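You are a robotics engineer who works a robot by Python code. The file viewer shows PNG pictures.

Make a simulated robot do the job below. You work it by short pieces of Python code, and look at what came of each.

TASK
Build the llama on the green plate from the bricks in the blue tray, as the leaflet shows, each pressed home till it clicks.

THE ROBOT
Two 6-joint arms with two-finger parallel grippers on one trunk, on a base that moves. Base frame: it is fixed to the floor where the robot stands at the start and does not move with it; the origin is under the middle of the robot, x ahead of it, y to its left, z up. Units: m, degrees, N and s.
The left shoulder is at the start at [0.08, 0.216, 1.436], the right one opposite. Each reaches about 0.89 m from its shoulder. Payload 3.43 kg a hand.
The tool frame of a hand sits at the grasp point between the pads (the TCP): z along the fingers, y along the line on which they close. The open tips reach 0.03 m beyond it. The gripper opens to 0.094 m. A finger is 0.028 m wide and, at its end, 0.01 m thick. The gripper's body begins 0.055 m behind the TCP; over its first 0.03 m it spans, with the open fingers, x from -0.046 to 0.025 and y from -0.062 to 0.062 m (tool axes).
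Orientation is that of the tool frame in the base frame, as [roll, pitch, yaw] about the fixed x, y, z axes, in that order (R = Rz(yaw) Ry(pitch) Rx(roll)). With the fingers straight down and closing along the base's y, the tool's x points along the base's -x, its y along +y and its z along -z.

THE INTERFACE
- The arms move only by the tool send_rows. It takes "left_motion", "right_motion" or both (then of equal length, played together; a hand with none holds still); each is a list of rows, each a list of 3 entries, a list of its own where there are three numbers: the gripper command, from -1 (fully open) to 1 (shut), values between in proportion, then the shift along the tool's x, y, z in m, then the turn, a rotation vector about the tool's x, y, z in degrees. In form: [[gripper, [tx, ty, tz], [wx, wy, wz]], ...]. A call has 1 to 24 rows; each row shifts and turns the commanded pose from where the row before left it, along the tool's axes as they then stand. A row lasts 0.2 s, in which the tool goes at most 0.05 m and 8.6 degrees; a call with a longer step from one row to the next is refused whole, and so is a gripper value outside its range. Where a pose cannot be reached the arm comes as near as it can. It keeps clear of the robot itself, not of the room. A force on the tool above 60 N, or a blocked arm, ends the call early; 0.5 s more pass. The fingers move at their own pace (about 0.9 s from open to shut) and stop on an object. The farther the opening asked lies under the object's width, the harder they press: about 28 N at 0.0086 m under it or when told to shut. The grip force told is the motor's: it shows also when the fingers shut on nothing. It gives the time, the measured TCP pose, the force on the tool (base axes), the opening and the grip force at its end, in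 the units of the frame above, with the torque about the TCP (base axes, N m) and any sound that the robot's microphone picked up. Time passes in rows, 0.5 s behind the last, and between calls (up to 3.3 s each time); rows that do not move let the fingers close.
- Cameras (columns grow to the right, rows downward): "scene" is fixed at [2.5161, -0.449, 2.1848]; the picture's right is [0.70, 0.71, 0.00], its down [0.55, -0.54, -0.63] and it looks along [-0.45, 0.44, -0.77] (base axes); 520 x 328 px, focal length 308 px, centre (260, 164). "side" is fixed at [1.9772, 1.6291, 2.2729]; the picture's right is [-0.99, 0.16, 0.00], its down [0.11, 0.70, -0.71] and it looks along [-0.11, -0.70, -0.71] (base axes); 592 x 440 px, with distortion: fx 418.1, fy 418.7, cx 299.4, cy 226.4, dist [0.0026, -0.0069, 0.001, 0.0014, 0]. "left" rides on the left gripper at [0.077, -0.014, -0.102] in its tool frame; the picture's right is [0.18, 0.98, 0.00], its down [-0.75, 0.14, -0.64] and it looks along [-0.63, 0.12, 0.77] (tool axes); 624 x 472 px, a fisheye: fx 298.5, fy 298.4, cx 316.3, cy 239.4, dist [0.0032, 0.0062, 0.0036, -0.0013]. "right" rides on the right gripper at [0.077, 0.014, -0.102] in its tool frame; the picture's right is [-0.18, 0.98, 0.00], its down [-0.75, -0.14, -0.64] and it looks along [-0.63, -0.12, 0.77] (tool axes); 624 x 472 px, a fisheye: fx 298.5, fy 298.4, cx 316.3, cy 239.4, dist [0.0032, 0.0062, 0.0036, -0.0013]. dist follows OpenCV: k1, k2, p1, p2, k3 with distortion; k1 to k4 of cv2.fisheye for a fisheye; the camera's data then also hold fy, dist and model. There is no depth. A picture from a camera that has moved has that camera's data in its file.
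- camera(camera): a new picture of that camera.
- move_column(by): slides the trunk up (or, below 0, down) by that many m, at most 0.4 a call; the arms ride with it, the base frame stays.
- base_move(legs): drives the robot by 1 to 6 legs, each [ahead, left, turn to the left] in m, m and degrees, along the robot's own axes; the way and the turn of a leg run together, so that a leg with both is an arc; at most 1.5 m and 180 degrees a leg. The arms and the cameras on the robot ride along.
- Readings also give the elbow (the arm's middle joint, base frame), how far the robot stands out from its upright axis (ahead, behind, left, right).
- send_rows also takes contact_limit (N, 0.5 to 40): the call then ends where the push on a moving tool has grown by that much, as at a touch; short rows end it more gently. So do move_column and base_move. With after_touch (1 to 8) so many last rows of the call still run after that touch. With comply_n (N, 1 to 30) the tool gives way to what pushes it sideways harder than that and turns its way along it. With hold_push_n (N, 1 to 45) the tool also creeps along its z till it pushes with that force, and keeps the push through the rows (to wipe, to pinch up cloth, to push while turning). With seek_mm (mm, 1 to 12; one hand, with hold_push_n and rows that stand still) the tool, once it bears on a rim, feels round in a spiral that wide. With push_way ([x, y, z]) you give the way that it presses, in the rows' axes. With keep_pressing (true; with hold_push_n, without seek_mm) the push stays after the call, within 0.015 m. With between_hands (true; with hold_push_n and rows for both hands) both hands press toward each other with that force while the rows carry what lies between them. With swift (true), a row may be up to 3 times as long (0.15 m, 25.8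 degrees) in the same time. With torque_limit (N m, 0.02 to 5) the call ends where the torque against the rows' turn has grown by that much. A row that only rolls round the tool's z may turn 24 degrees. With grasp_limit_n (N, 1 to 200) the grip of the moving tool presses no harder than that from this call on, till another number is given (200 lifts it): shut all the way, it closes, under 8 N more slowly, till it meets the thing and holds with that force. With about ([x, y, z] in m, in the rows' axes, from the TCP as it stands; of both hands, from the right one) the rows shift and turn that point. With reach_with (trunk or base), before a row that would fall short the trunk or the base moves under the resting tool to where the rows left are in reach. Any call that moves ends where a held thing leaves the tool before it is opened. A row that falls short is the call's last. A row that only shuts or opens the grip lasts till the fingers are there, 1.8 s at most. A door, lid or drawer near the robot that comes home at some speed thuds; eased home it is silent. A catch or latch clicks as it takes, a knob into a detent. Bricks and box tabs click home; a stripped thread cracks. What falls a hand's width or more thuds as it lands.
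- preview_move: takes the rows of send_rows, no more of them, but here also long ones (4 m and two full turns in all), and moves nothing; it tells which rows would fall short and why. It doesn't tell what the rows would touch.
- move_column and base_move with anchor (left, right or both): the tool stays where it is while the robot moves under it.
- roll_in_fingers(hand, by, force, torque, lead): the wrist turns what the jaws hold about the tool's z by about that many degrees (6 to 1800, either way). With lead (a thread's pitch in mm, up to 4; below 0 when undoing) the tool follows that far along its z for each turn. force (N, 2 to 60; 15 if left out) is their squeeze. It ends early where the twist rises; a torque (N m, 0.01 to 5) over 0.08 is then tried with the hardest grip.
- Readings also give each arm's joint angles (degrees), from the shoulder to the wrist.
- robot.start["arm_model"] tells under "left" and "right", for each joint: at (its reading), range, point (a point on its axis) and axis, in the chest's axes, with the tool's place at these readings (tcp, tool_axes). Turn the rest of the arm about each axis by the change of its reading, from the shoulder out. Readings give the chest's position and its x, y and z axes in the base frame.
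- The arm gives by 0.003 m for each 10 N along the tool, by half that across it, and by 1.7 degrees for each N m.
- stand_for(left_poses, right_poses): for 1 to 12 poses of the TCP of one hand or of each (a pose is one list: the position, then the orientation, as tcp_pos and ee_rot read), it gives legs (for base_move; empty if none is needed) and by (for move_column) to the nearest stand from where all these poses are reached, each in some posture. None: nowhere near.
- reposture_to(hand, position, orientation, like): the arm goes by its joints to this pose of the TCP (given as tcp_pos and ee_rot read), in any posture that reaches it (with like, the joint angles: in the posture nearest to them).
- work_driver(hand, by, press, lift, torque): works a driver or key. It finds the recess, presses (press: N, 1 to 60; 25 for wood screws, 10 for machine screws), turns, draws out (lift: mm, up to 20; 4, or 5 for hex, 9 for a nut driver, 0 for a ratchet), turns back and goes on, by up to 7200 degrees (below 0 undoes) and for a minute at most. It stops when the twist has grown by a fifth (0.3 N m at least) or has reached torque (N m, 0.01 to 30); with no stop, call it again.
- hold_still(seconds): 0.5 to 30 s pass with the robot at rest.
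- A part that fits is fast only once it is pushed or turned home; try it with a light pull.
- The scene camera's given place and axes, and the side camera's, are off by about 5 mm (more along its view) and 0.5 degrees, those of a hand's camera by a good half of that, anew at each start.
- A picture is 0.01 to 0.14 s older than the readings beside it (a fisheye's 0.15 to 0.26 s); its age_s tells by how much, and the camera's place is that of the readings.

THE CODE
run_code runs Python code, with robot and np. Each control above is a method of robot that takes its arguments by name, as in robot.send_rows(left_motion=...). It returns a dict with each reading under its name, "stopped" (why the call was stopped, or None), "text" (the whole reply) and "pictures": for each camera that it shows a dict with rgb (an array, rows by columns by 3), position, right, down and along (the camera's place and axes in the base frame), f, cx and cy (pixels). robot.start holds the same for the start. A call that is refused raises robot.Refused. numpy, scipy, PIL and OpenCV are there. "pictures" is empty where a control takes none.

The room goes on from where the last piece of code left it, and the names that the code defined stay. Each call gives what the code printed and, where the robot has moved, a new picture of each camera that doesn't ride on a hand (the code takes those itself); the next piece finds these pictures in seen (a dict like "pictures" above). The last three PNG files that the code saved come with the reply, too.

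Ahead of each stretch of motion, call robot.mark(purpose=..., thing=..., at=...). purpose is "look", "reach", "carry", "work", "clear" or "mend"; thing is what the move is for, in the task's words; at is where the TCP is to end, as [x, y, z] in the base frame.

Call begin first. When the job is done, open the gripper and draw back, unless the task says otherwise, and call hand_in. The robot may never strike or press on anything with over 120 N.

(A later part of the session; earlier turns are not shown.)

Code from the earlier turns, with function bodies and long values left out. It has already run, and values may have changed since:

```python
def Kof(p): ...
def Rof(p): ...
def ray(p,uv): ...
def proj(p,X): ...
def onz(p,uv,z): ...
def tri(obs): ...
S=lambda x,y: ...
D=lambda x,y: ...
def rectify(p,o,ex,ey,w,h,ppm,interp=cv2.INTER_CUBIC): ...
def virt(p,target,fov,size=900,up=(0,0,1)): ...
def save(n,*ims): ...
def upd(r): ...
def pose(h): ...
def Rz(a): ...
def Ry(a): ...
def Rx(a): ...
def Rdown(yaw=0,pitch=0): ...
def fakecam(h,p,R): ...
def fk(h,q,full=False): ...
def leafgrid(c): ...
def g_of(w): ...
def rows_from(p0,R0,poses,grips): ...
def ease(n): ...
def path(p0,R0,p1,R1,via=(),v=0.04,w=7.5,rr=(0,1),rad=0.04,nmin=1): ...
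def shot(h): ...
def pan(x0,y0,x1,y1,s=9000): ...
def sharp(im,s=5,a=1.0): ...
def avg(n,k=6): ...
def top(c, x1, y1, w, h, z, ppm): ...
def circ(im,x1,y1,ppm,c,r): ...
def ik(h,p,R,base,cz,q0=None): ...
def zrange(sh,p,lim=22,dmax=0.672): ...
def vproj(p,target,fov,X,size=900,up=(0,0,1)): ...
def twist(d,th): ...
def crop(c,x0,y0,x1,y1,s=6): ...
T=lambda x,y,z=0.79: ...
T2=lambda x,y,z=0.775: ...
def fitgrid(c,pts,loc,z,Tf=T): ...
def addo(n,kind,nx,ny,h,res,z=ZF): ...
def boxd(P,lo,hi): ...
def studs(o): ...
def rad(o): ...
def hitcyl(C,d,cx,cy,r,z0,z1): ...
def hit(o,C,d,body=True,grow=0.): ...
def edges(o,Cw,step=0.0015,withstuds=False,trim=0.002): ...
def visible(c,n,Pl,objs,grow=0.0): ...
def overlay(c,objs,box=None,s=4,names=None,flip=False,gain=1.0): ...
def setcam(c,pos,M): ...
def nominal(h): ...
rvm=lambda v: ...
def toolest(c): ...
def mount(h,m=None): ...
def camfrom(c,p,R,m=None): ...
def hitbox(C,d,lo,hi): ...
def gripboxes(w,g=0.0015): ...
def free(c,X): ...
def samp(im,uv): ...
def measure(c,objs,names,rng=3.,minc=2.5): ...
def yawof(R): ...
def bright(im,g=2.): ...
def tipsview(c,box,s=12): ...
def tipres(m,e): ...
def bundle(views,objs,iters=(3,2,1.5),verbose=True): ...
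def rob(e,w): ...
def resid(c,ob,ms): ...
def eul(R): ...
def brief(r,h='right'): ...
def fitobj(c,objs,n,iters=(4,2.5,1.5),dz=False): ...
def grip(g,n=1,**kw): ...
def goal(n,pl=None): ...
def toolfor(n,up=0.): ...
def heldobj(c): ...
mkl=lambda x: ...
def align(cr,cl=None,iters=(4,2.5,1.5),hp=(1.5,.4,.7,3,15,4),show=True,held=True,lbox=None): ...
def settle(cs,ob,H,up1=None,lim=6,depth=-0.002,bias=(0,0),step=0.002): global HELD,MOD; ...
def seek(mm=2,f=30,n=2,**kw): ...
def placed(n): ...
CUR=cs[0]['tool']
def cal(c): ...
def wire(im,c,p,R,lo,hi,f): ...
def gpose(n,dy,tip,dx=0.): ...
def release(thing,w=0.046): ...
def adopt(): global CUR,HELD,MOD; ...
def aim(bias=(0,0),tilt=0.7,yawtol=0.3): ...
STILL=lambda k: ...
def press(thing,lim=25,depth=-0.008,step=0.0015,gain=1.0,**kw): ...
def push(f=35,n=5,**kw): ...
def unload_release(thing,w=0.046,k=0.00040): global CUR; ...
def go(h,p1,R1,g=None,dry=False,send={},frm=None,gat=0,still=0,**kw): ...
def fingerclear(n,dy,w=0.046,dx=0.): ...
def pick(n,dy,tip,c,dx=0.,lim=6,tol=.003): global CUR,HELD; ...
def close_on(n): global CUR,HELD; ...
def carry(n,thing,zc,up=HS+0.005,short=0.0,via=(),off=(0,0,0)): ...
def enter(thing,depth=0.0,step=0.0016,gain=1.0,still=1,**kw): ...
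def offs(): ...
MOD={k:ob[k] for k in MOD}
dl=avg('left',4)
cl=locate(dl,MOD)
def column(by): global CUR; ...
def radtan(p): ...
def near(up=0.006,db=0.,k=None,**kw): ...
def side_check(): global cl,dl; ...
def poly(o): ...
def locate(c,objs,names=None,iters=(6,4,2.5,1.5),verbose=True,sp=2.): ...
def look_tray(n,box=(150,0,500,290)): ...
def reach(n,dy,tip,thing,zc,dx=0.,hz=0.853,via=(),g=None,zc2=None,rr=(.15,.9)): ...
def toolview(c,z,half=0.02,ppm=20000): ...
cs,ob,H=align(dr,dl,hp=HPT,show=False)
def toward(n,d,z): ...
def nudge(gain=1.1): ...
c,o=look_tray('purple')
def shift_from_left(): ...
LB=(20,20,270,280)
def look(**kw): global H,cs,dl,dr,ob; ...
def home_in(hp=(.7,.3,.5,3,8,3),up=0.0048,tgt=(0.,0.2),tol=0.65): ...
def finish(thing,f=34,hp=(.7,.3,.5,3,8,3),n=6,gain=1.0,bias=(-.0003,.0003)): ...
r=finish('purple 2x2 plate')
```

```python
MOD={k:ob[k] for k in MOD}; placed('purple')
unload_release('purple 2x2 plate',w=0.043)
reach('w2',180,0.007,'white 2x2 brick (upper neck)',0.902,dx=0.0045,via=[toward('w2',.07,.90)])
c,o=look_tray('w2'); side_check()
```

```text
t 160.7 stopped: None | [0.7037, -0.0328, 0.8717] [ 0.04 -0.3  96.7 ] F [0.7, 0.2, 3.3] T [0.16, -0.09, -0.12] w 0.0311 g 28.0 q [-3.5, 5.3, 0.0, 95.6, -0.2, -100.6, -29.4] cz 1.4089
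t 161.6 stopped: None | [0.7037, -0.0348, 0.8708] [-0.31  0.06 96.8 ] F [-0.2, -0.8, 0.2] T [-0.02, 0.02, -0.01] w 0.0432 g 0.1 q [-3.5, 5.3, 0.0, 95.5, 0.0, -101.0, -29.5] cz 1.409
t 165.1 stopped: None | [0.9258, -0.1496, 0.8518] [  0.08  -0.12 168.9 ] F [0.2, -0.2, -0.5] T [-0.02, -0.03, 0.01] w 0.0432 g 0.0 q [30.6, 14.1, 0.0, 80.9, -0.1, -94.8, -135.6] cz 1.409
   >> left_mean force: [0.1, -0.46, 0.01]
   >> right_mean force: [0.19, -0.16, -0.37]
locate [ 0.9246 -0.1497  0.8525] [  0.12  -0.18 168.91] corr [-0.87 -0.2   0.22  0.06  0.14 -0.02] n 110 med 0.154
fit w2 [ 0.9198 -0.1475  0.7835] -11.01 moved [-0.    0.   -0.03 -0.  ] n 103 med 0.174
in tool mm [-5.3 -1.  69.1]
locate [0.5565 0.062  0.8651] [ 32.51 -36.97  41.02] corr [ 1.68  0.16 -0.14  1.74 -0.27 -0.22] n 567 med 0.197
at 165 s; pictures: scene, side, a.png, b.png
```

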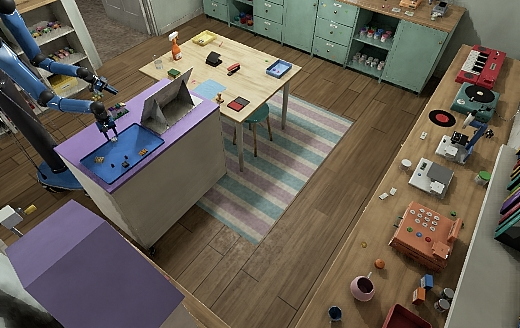

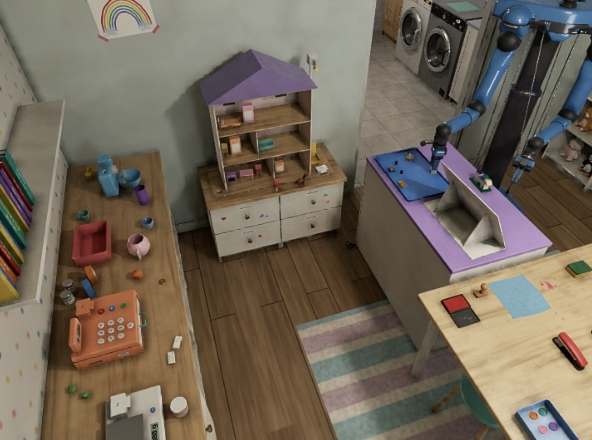

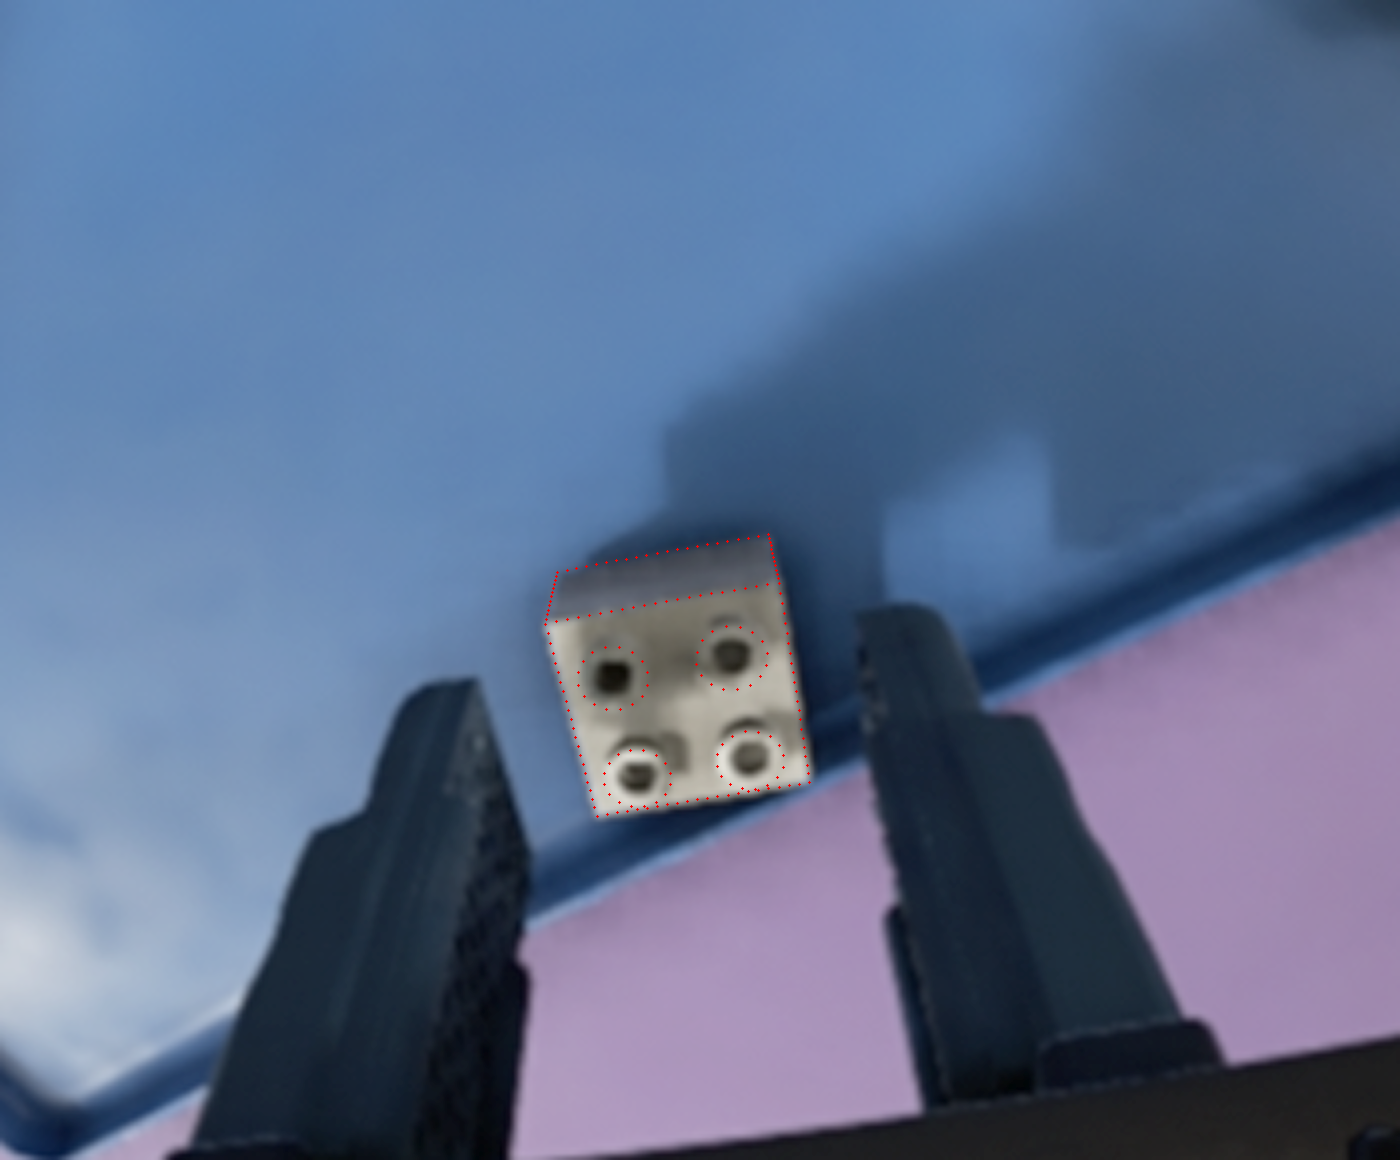

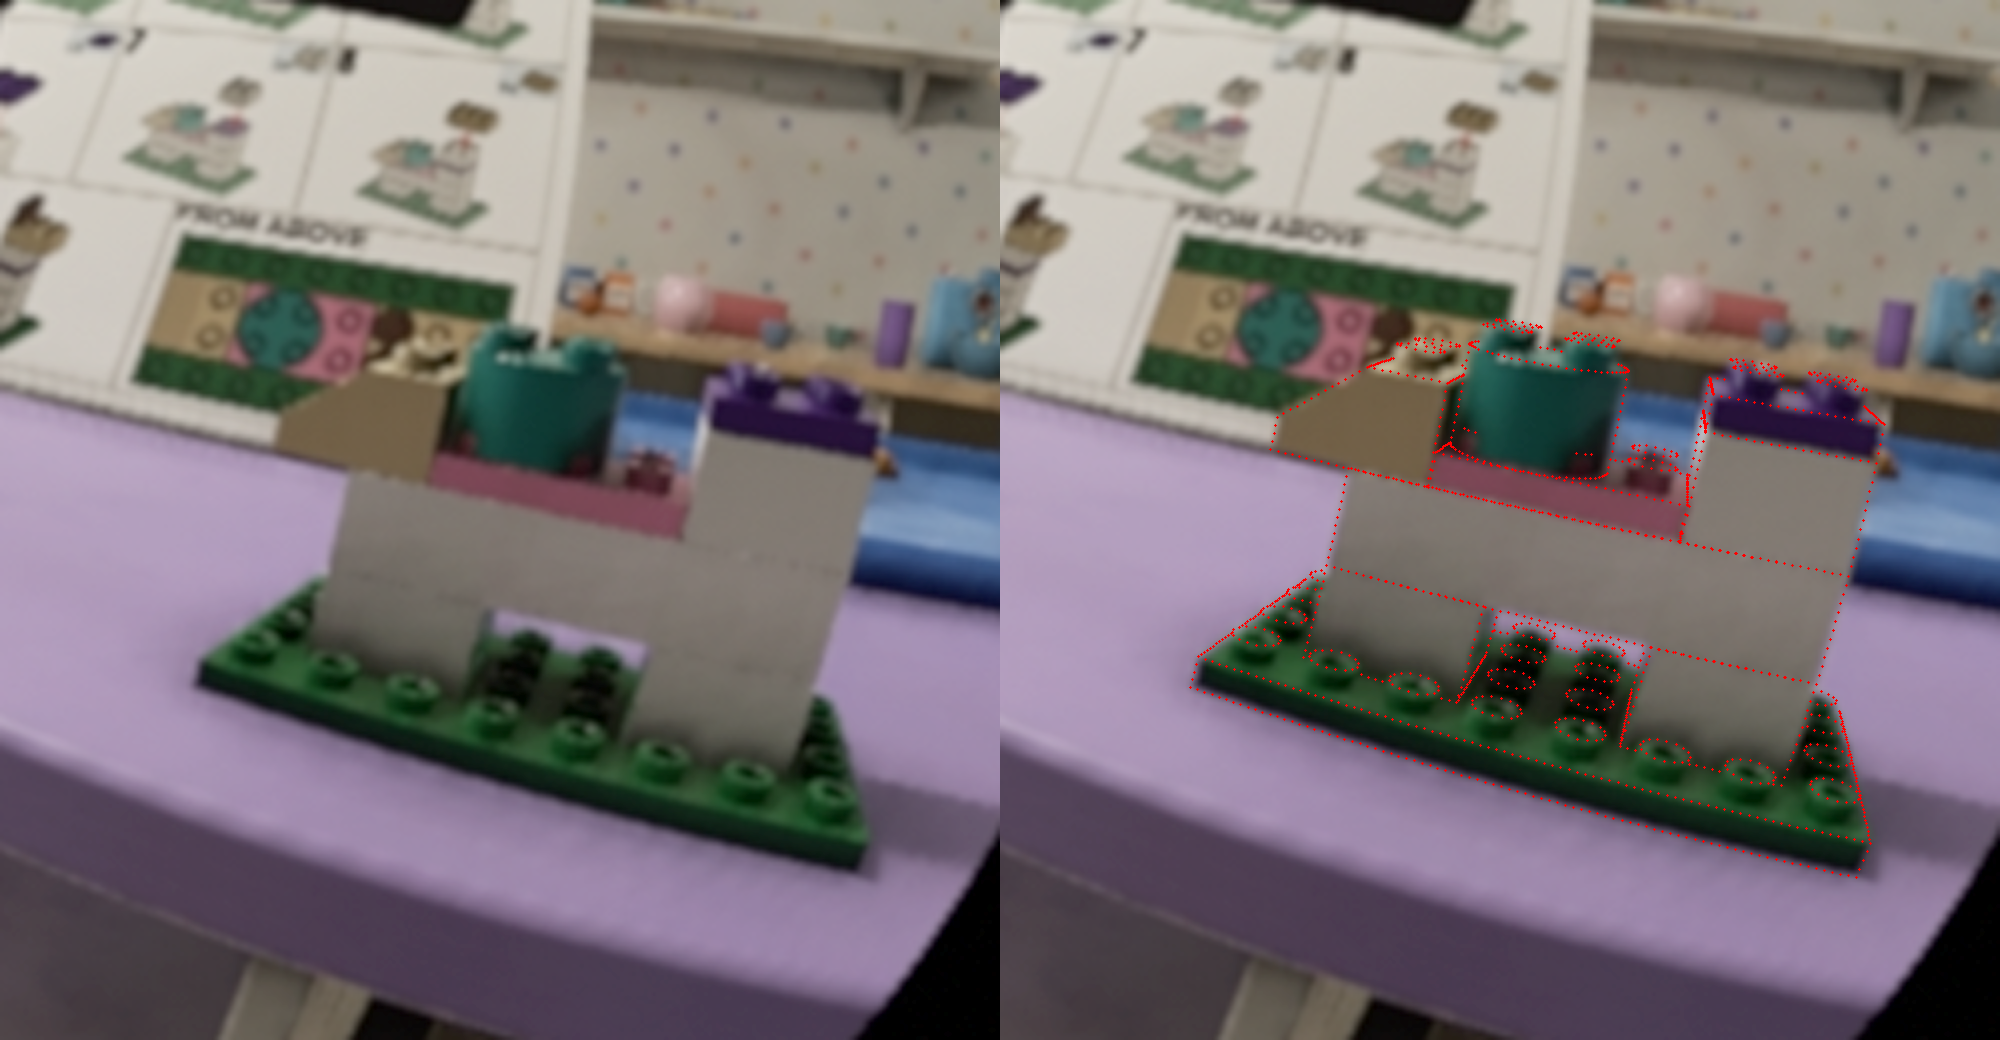

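```python
shift_from_left()
b=pick('w2',180,0.007,c,dx=0.0045)
print(toolfor('w2'), eul(toolfor('w2')[1]))
```

```text
plate shift [-1.6776 -0.1643  0.    ] [ 0.6988 -0.003   0.7804] -83.59947855015376
t 167.0 stopped: None | [0.9239, -0.1461, 0.8202] [  0.08  -0.12 168.8 ] F [0.6, -0.3, 0.2] T [0.0, 0.0, 0.0] w 0.0432 g 0.0 q [30.2, 14.6, 0.0, 74.3, -0.1, -88.7, -135.2] cz 1.4091
locate [ 0.9238 -0.1475  0.8204] [  0.07  -0.19 168.79] corr [-0.5  -0.88  0.24  0.21  0.21  0.25] n 98 med 0.221
fit w2 [ 0.9198 -0.1475  0.7835] -11.32 moved [ 0.03 -0.01 -0.31  0.  ] n 99 med 0.244
in tool mm [-4.   0.8 37. ]
t 168.0 stopped: None | [0.9235, -0.1465, 0.8204] [  0.08  -0.12 168.9 ] F [-0.4, -0.6, -0.1] T [0.04, -0.01, -0.04] w 0.0306 g 28.5 q [30.2, 14.5, 0.0, 74.4, 0.0, -88.7, -135.3] cz 1.4091
   >> left_mean force: [-0.17, 0.04, -0.34]
   >> right_mean force: [-0.3, -0.25, 0.43]
locate: nothing seen
held [-0.004   0.      0.0369]
(array([ 0.7028, -0.0388,  0.8877]), array([[ 0.1115, -0.9938,  0.    ],
       [-0.9938, -0.1115,  0.    ],
       [ 0.    ,  0.    , -1.    ]])) [ 0.   0.  96.4]
at 168 s; pictures: scene, side, a.png
```

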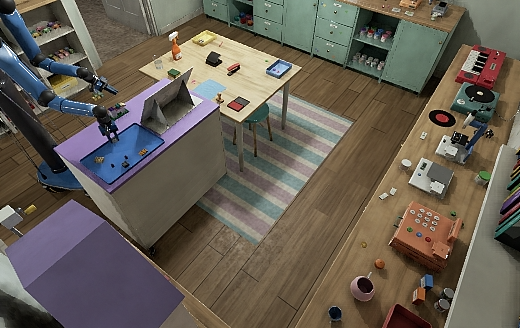

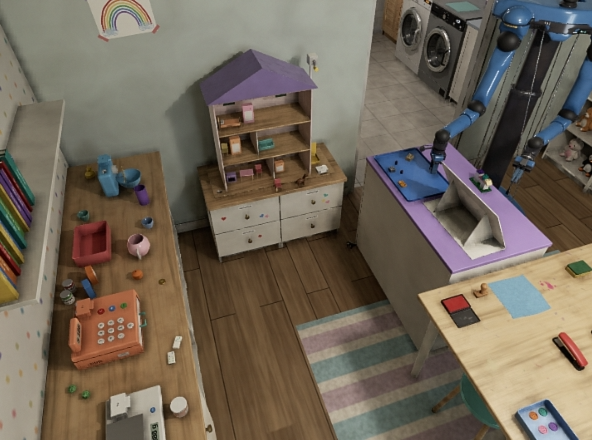

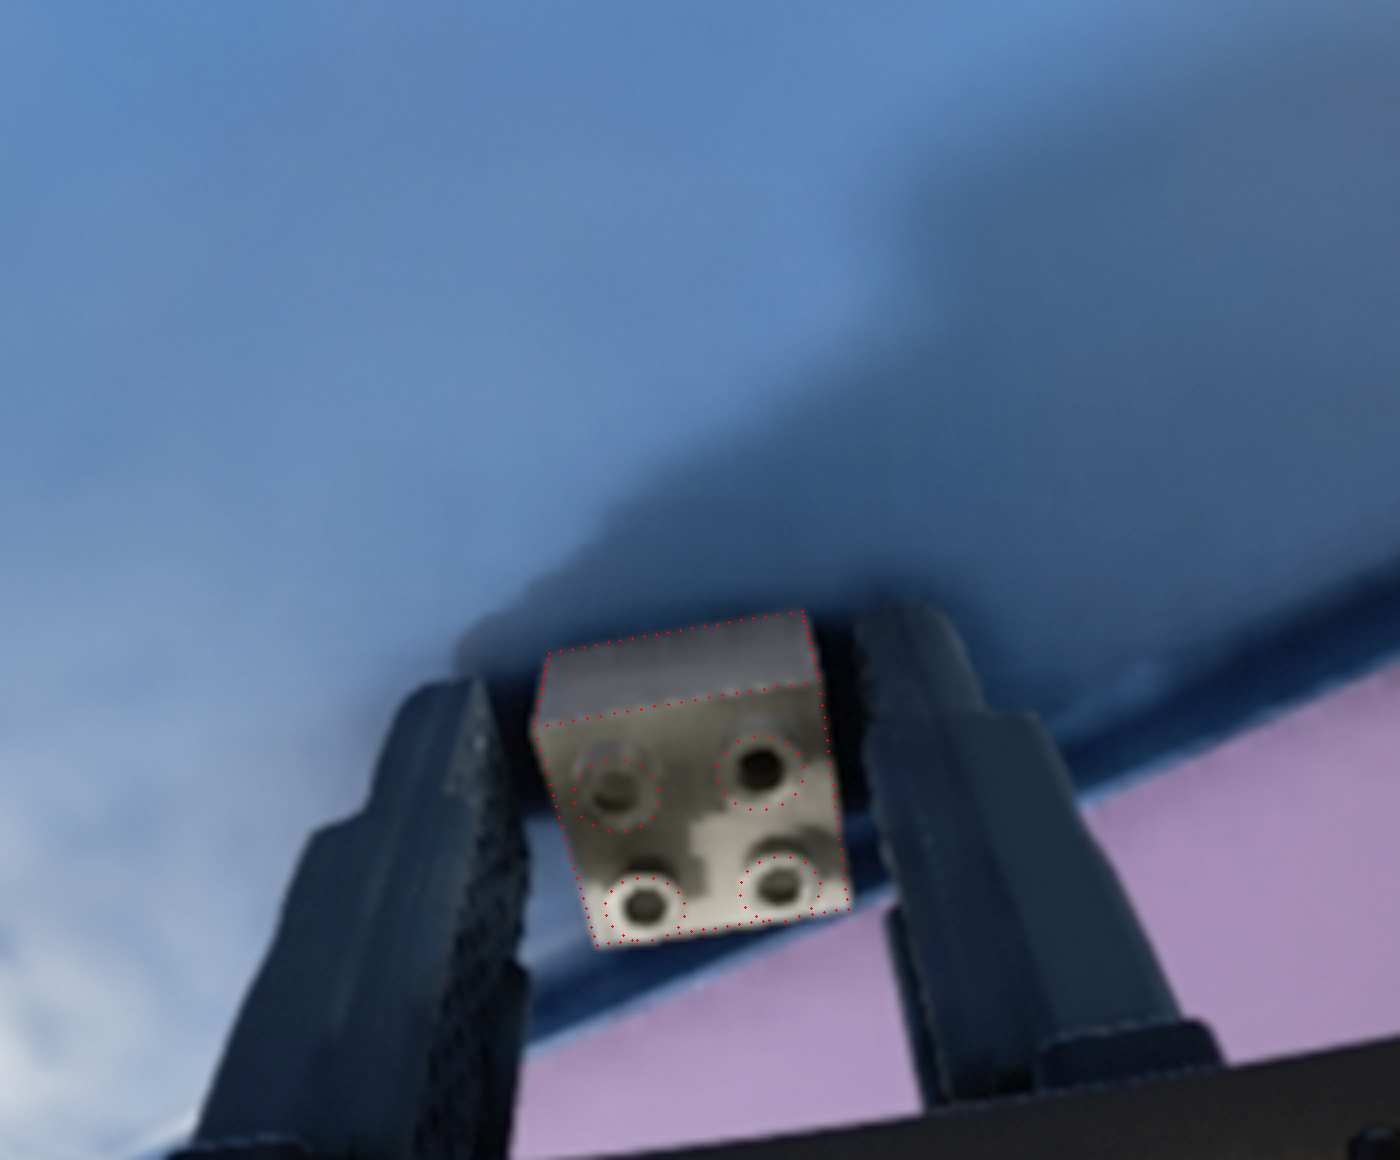

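```python
pt_=toolfor('w2')[0]; p=CUR[0]
mid=p+(pt_-p)*0.55; mid[2]=0.912
r=carry('w2','white 2x2 brick (upper neck)',0.872,up=0.011,via=[mid])
look()
```

```text
t 171.3 stopped: None | [0.7024, -0.0399, 0.9006] [-0.13  0.29 96.7 ] F [0.2, 0.4, 0.4] T [-0.02, 0.0, 0.0] w 0.0306 g 27.3 q [-3.3, 5.1, 0.0, 101.3, 0.2, -106.5, -29.5] cz 1.4091
   >> left_mean force: [-0.29, 0.2, -0.35]
   >> right_mean force: [0.37, 0.16, -0.7]
tool [-0.39  0.2   0.65  0.93 -1.31  0.15] left [ 0.71 -0.36 -0.13  1.87 -0.36 -0.22] 
held [ 0.92 -0.18 -0.34 -0.85  3.82  0.66] plate [ 0.86 -0.45  3.01]
{'plate': (70, 0.1), 'w1': (48, 0.16), 'body': (47, 0.86), 'slope': (15, 0.42), 'teal': (29, 0.55), 'w3': (55, 0.23), 'purple': (46, 0.1), 'w2': (53, 0.29)}
{'plate': (203, 0.19), 'w4': (31, 0.32), 'w1': (14, 0.21), 'body': (110, 0.23), 'pink': (79, 0.18), 'slope': (57, 0.49), 'teal': (43, 0.43), 'w3': (45, 0.17), 'purple': (36, 0.1), 'w2': (23, 0.38)}
offset in plate frame mm [ 1.29 -1.88 14.37] rot deg [-0.25 -0.26  0.06]
at 171 s; pictures: scene, side, a.png
```

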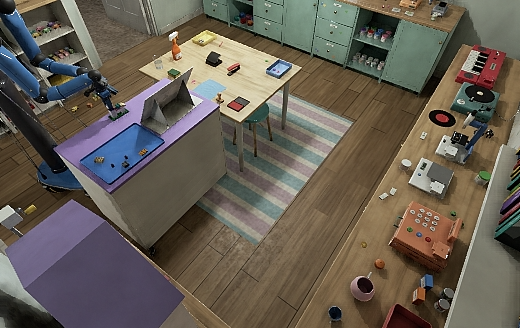

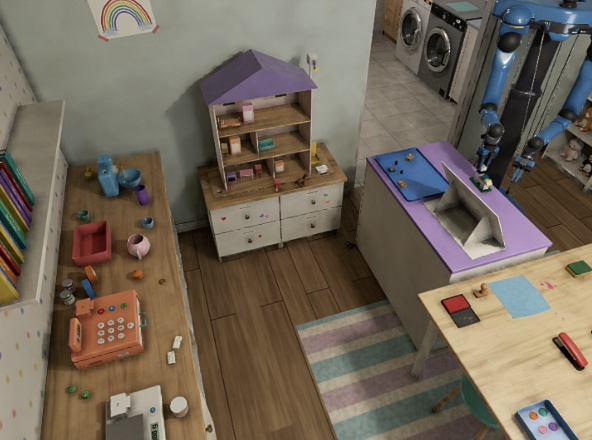

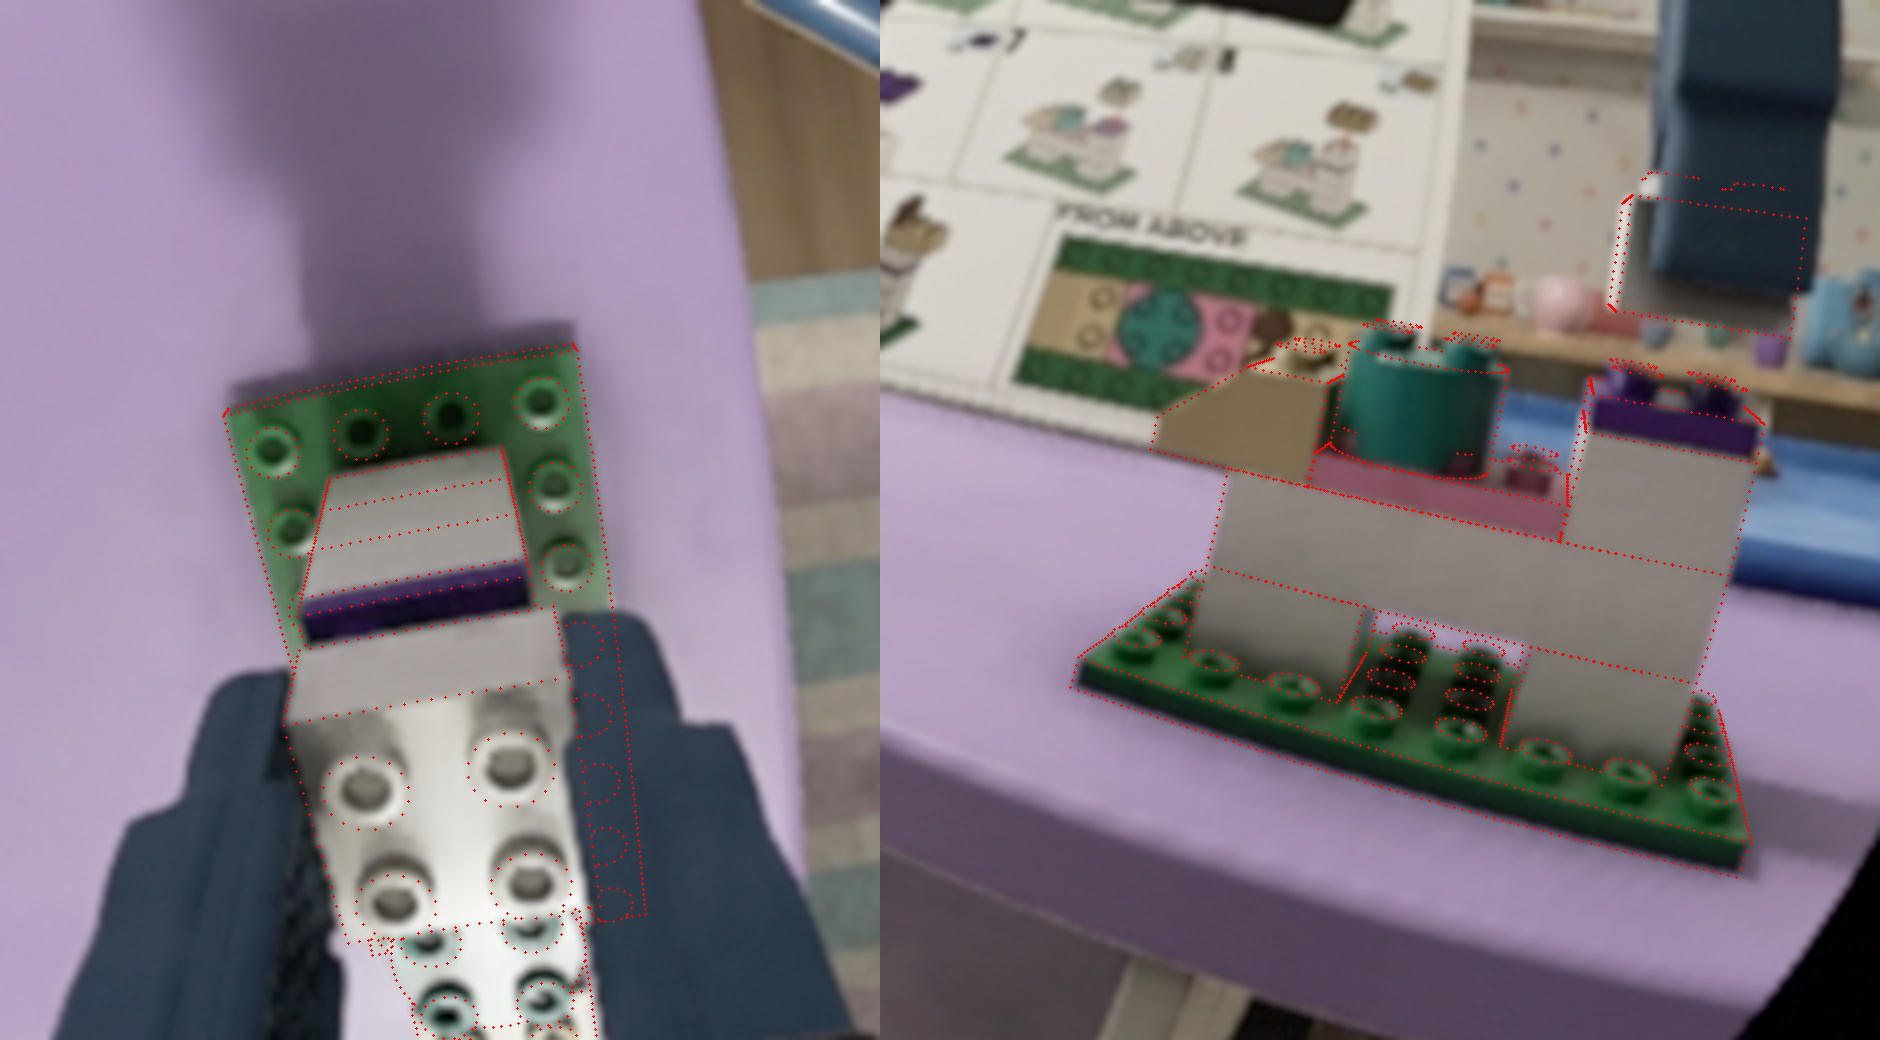

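```python
LB=(20,60,270,320)
ok=home_in(tgt=(-0.2,0.2)); print(ok,offs())
```

```text
need rad,tan mm 1.74 -0.82
t 172.4 stopped: None | [0.7029, -0.0372, 0.8925] [-0.13  0.29 96.7 ] F [0.3, 0.1, 0.9] T [0.01, 0.01, 0.02] w 0.0306 g 27.8 q [-3.3, 5.2, 0.0, 99.5, 0.2, -104.8, -29.5] cz 1.409
   >> left_mean force: [0.22, 0.15, -0.32]
   >> right_mean force: [0.09, -0.1, -0.05]
tool [-0.47  0.2  -0.08  0.75 -0.68  0.32] left [ 0.92 -0.42 -0.04  2.73 -0.54 -0.4 ] 
held [-0.2  -0.03  0.25 -0.41 -2.04  0.53] plate [ 0.26  0.07 -4.08]
{'plate': (72, 0.09), 'w1': (42, 0.1), 'body': (44, 0.64), 'slope': (6, 0.15), 'teal': (27, 0.63), 'w3': (56, 0.23), 'purple': (41, 0.13), 'w2': (53, 0.21)}
{'plate': (204, 0.21), 'w4': (36, 0.38), 'w1': (14, 0.16), 'body': (105, 0.19), 'pink': (79, 0.18), 'slope': (56, 0.44), 'teal': (44, 0.39), 'w3': (39, 0.11), 'purple': (30, 0.1), 'w2': (21, 0.38)}
offset in plate frame mm [-0.93 -1.24  4.18] rot deg [-0.26 -0.16  0.26]
need rad,tan mm 0.05 -1.37
t 173.3 stopped: None | [0.7059, -0.0379, 0.8911] [-0.13  0.29 96.7 ] F [-0.1, -0.1, 0.1] T [0.01, -0.02, 0.02] w 0.0306 g 28.5 q [-2.9, 5.3, 0.0, 99.4, 0.2, -104.8, -29.8] cz 1.409
   >> left_mean force: [0.09, 0.32, -0.42]
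   >> right_mean force: [0.18, -0.12, -0.08]
tool [-0.31  0.38  0.47  0.69 -0.98  0.16] left [ 0.67 -0.75 -0.05  2.18 -0.43 -0.49] 
held [-0.1  -0.    0.06 -0.4  -1.82  0.52] plate [-0.37 -0.23  2.06]
{'plate': (71, 0.13), 'w1': (46, 0.11), 'body': (48, 0.82), 'slope': (3, 0.03), 'teal': (17, 0.6), 'w3': (55, 0.14), 'purple': (42, 0.09), 'w2': (54, 0.13)}
{'plate': (204, 0.22), 'w4': (38, 0.39), 'w1': (14, 0.18), 'body': (106, 0.23), 'pink': (78, 0.2), 'slope': (56, 0.52), 'teal': (44, 0.36), 'w3': (40, 0.12), 'purple': (37, 0.12), 'w2': (22, 1.01)}
offset in plate frame mm [-0.42  1.45  4.68] rot deg [-0.28 -0.06  0.12]
need rad,tan mm -0.69 0.83
t 174.2 stopped: None | [0.7058, -0.0385, 0.8908] [-0.13  0.29 96.7 ] F [0.0, 0.2, 0.0] T [0.0, -0.01, -0.01] w 0.0306 g 27.8 q [-3.0, 5.1, 0.0, 99.5, 0.2, -104.8, -29.8] cz 1.409
   >> left_mean force: [-0.16, 0.11, -0.19]
   >> right_mean force: [-0.19, -0.09, -0.19]
tool [-0.59  0.3   0.58  0.89 -0.85  0.14] left [ 1.14 -0.62 -0.06  2.13 -0.53 -0.19] 
held [-0.    0.01  0.04 -0.35  0.09  0.35] plate [0.62 0.11 3.85]
{'plate': (69, 0.14), 'w1': (43, 0.15), 'body': (44, 0.76), 'slope': (1, 0.1), 'teal': (19, 0.71), 'w3': (58, 0.29), 'purple': (42, 0.14), 'w2': (54, 0.14)}
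{'plate': (203, 0.21), 'w4': (33, 0.29), 'w1': (14, 0.18), 'body': (107, 0.22), 'pink': (79, 0.19), 'slope': (57, 0.55), 'teal': (42, 0.38), 'w3': (45, 0.2), 'purple': (36, 0.14), 'w2': (21, 1.05)}
offset in plate frame mm [0.02 0.62 4.06] rot deg [-0.3  -0.1  -0.13]
True [0.0153 0.6163 4.0645]
at 174 s; pictures: scene, side, a.png
```

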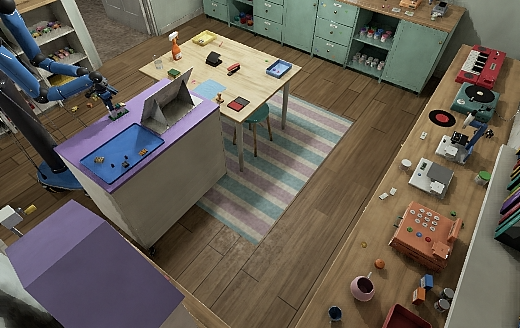

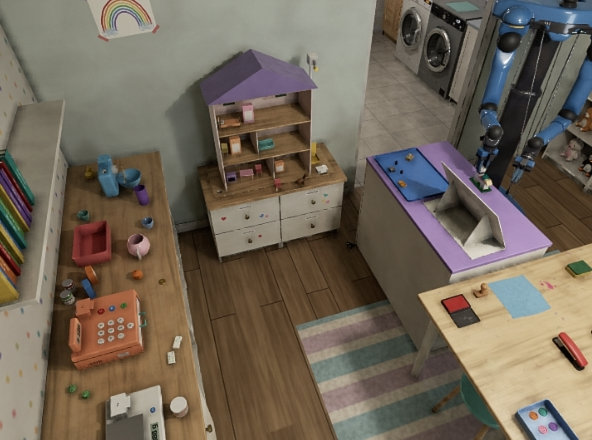

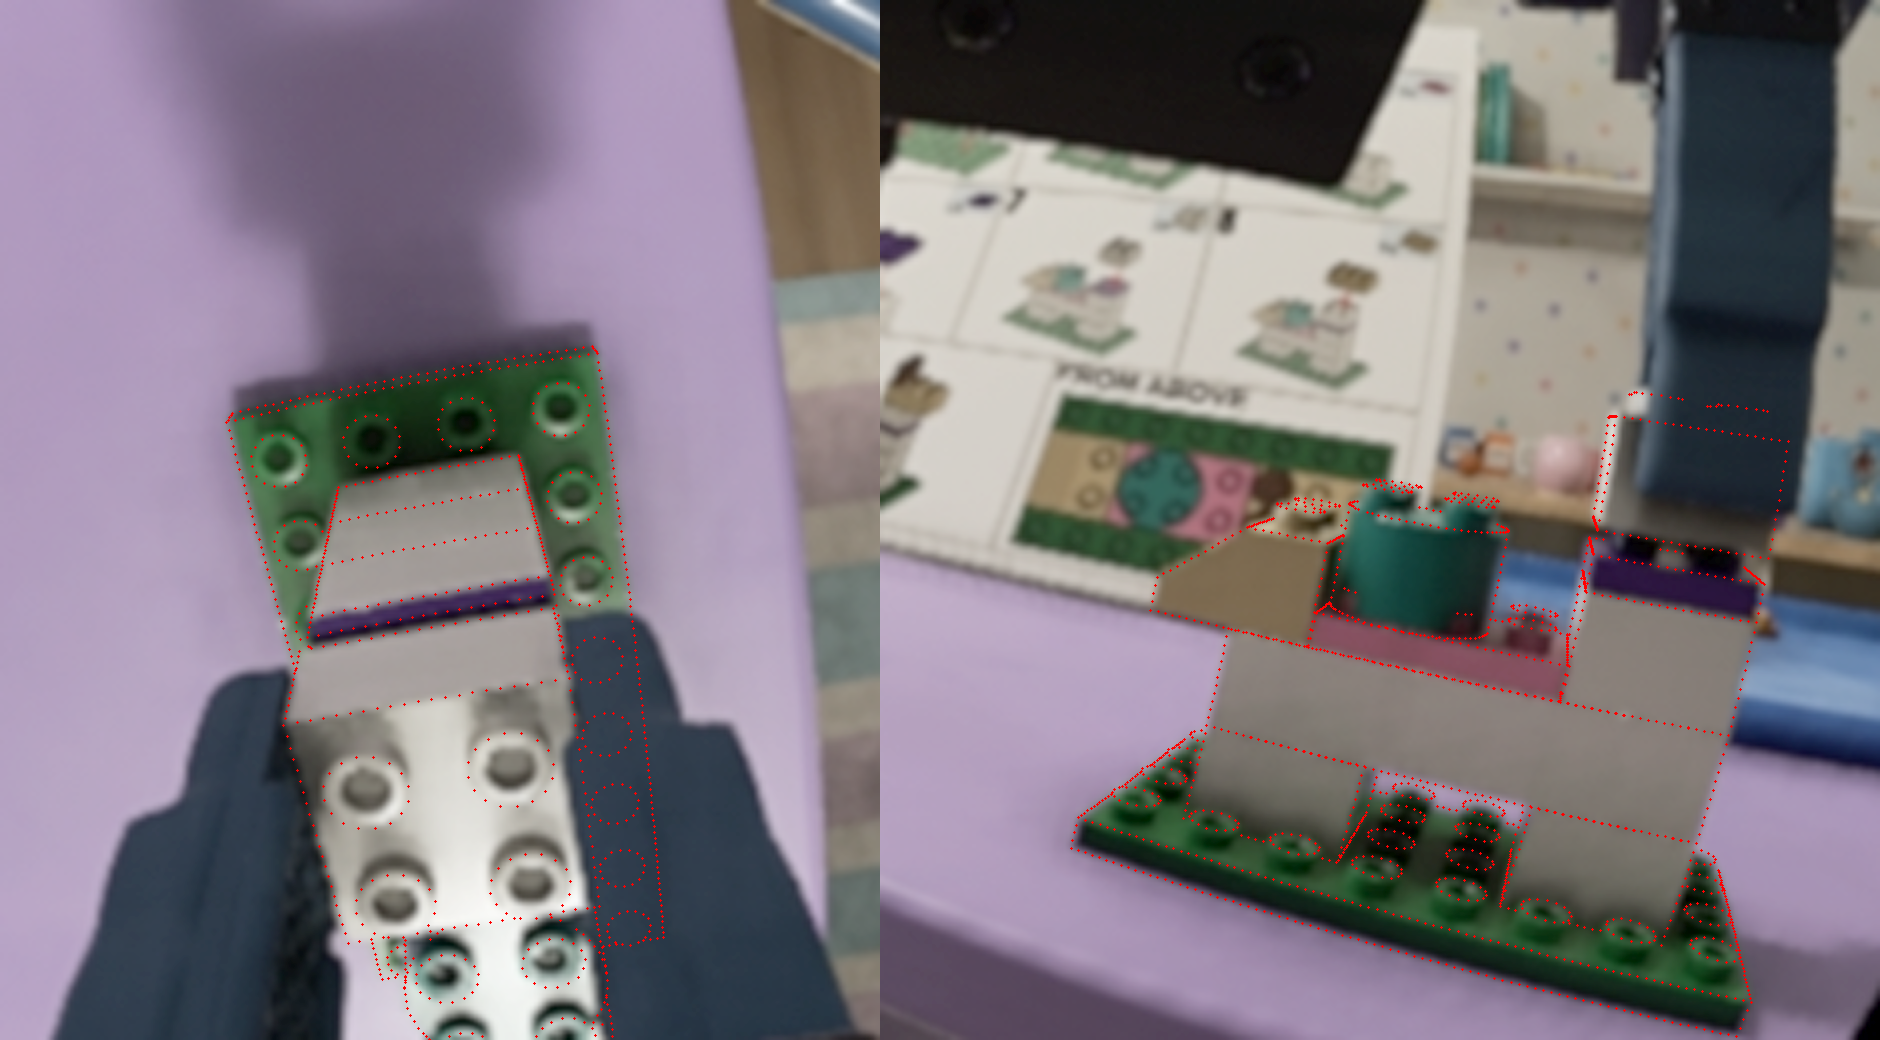

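```python
LB=(20,20,270,280)
r=finish('white 2x2 brick (upper neck)',f=34,gain=0.7)
```

```text
t 175.3 stopped: None | [0.7044, -0.0384, 0.8907] [-0.13  0.29 96.7 ] F [-0.9, -1.9, 4.8] T [0.02, 0.02, 0.02] w 0.0306 g 27.9 q [-3.0, 5.2, 0.0, 99.1, 0.2, -104.4, -29.8] cz 1.4102
tool [-0.49 -0.03  0.06  0.37 -0.99  0.32] left [ 0.99  0.03  0.    2.44 -0.39 -0.07] 
held [-0.05 -0.01  0.11 -0.2   0.13  0.18] plate [ 0.16  0.35 -8.42]
{'plate': (70, 0.14), 'w1': (49, 0.13), 'body': (47, 0.69), 'slope': (1, 0.16), 'teal': (25, 0.68), 'w3': (54, 0.23), 'purple': (42, 0.26), 'w2': (54, 0.15)}
{'plate': (205, 0.16), 'w4': (37, 0.29), 'w1': (18, 0.23), 'body': (112, 0.24), 'pink': (79, 0.17), 'slope': (56, 0.41), 'teal': (43, 0.34), 'w3': (42, 0.19), 'purple': (31, 0.16), 'w2': (21, 1.23)}
offset in plate frame mm [-0.27  0.17  2.51] rot deg [-0.24 -0.04  0.39]
t 176.7 stopped: None | [0.7052, -0.0396, 0.8848] [ 0.31 -0.06 96.6 ] F [0.9, -5.5, 33.5] T [-0.22, 0.02, -0.03] w 0.0306 g 28.0 q [-3.0, 5.3, 0.0, 97.8, 0.1, -103.0, -29.8] cz 1.4097
   >> left_mean force: [-0.17, -0.27, -0.03]
   >> right_mean force: [-0.1, -4.28, 23.85]
   >> heard: click
tool [-0.51 -0.04  0.13  0.18 -1.57  0.32] left [ 1.    0.16  0.07  2.07 -0.17 -0.07] 
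held [ 0.22 -0.05 -1.09 -0.06  7.77 -0.14] plate [ 0.26 -0.7  -0.64]
{'plate': (69, 0.17), 'w1': (42, 0.11), 'body': (41, 0.4), 'teal': (35, 0.52), 'w3': (55, 0.13), 'purple': (39, 0.08), 'w2': (53, 0.13)}
{'plate': (205, 0.21), 'w4': (37, 0.23), 'w1': (17, 0.32), 'body': (104, 0.19), 'pink': (65, 0.13), 'slope': (56, 0.59), 'teal': (43, 0.35), 'w3': (42, 0.1), 'purple': (42, 0.09), 'w2': (20, 1.27)}
offset in plate frame mm [-0.39  0.21 -0.93] rot deg [ 0.06 -0.2   0.34]
at 177 s; pictures: scene, side, a.png
```

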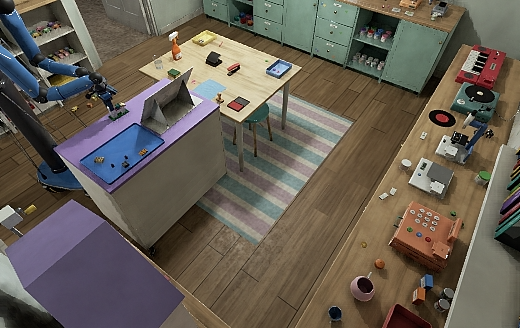

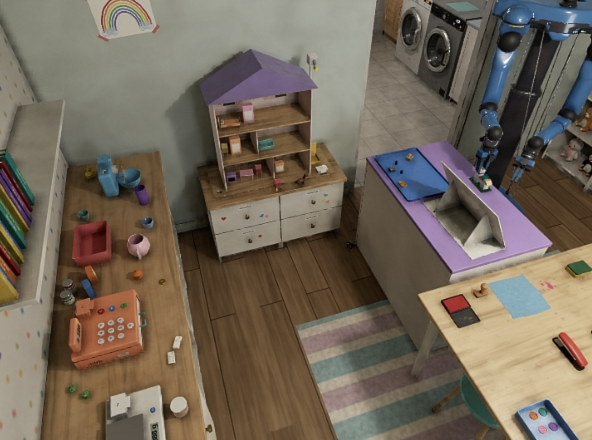

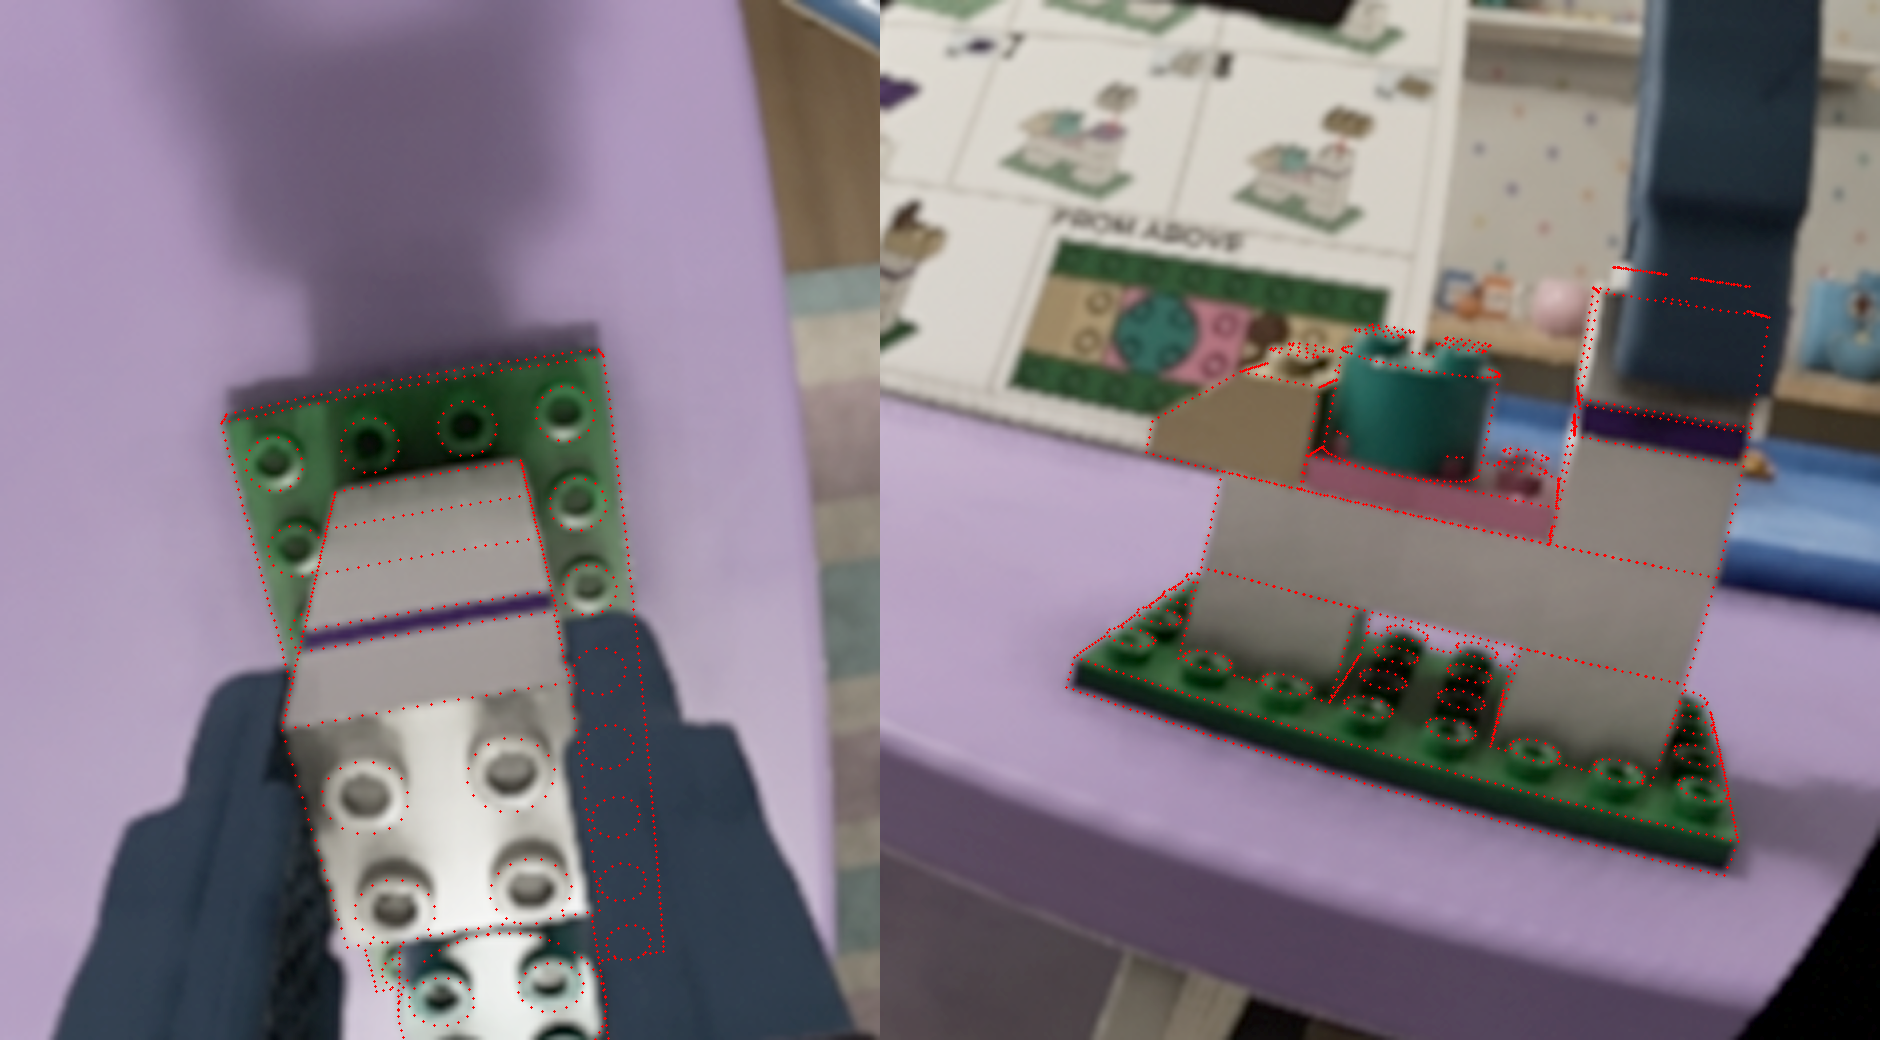

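```python
adopt(); placed('w2')
unload_release('white 2x2 brick (upper neck)',0.046)
print(fingerclear('head',0,0.046,0.007))
r=reach('head',0,0.007,'tan 2x3 brick (head)',0.914,dx=0.007,via=[toward('head',.07,0.914)])
c,o=look_tray('head'); side_check()
```

```text
t 177.5 stopped: None | [0.7041, -0.0357, 0.8847] [ 0.09  0.11 96.7 ] F [-1.2, -0.4, 1.0] T [0.08, -0.05, 0.03] w 0.0306 g 27.6 q [-3.0, 5.2, 0.0, 98.5, 0.2, -103.6, -29.8] cz 1.4095
t 178.5 stopped: None | [0.7046, -0.0376, 0.885] [ 0.09  0.11 96.7 ] F [0.6, 0.2, 0.5] T [0.0, 0.02, -0.01] w 0.0453 g 0.1 q [-3.0, 5.1, 0.0, 98.5, 0.3, -103.5, -29.8] cz 1.4098
   >> left_mean force: [0.09, -0.1, -0.26]
   >> right_mean force: [-0.28, 0.16, 0.23]
{}
t 181.6 stopped: None | [1.0142, -0.2877, 0.8502] [-0.25  0.31 39.3 ] F [-0.5, -0.3, -0.2] T [0.02, 0.0, -0.01] w 0.0453 g 0.1 q [50.9, 19.5, 0.0, 72.7, -0.1, -92.4, -26.3] cz 1.4099
   >> left_mean force: [-0.06, 0.37, 0.49]
   >> right_mean force: [0.13, 0.29, -0.4]
locate [ 1.015  -0.2873  0.85  ] [-0.24  0.25 39.29] corr [ 1.17  0.11  0.06  0.09 -0.26 -0.01] n 156 med 0.184
fit head [ 1.0088 -0.2917  0.7835] 39.45 moved [0.   0.   0.01 0.  ] n 143 med 0.176
in tool mm [ 7.1  0.5 66.6]
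locate [0.5562 0.0604 0.8651] [ 32.58 -36.99  41.02] corr [ 1.49 -0.68  0.21  2.2  -0.1  -0.53] n 624 med 0.196
at 182 s; pictures: scene, side, a.png, b.png
```

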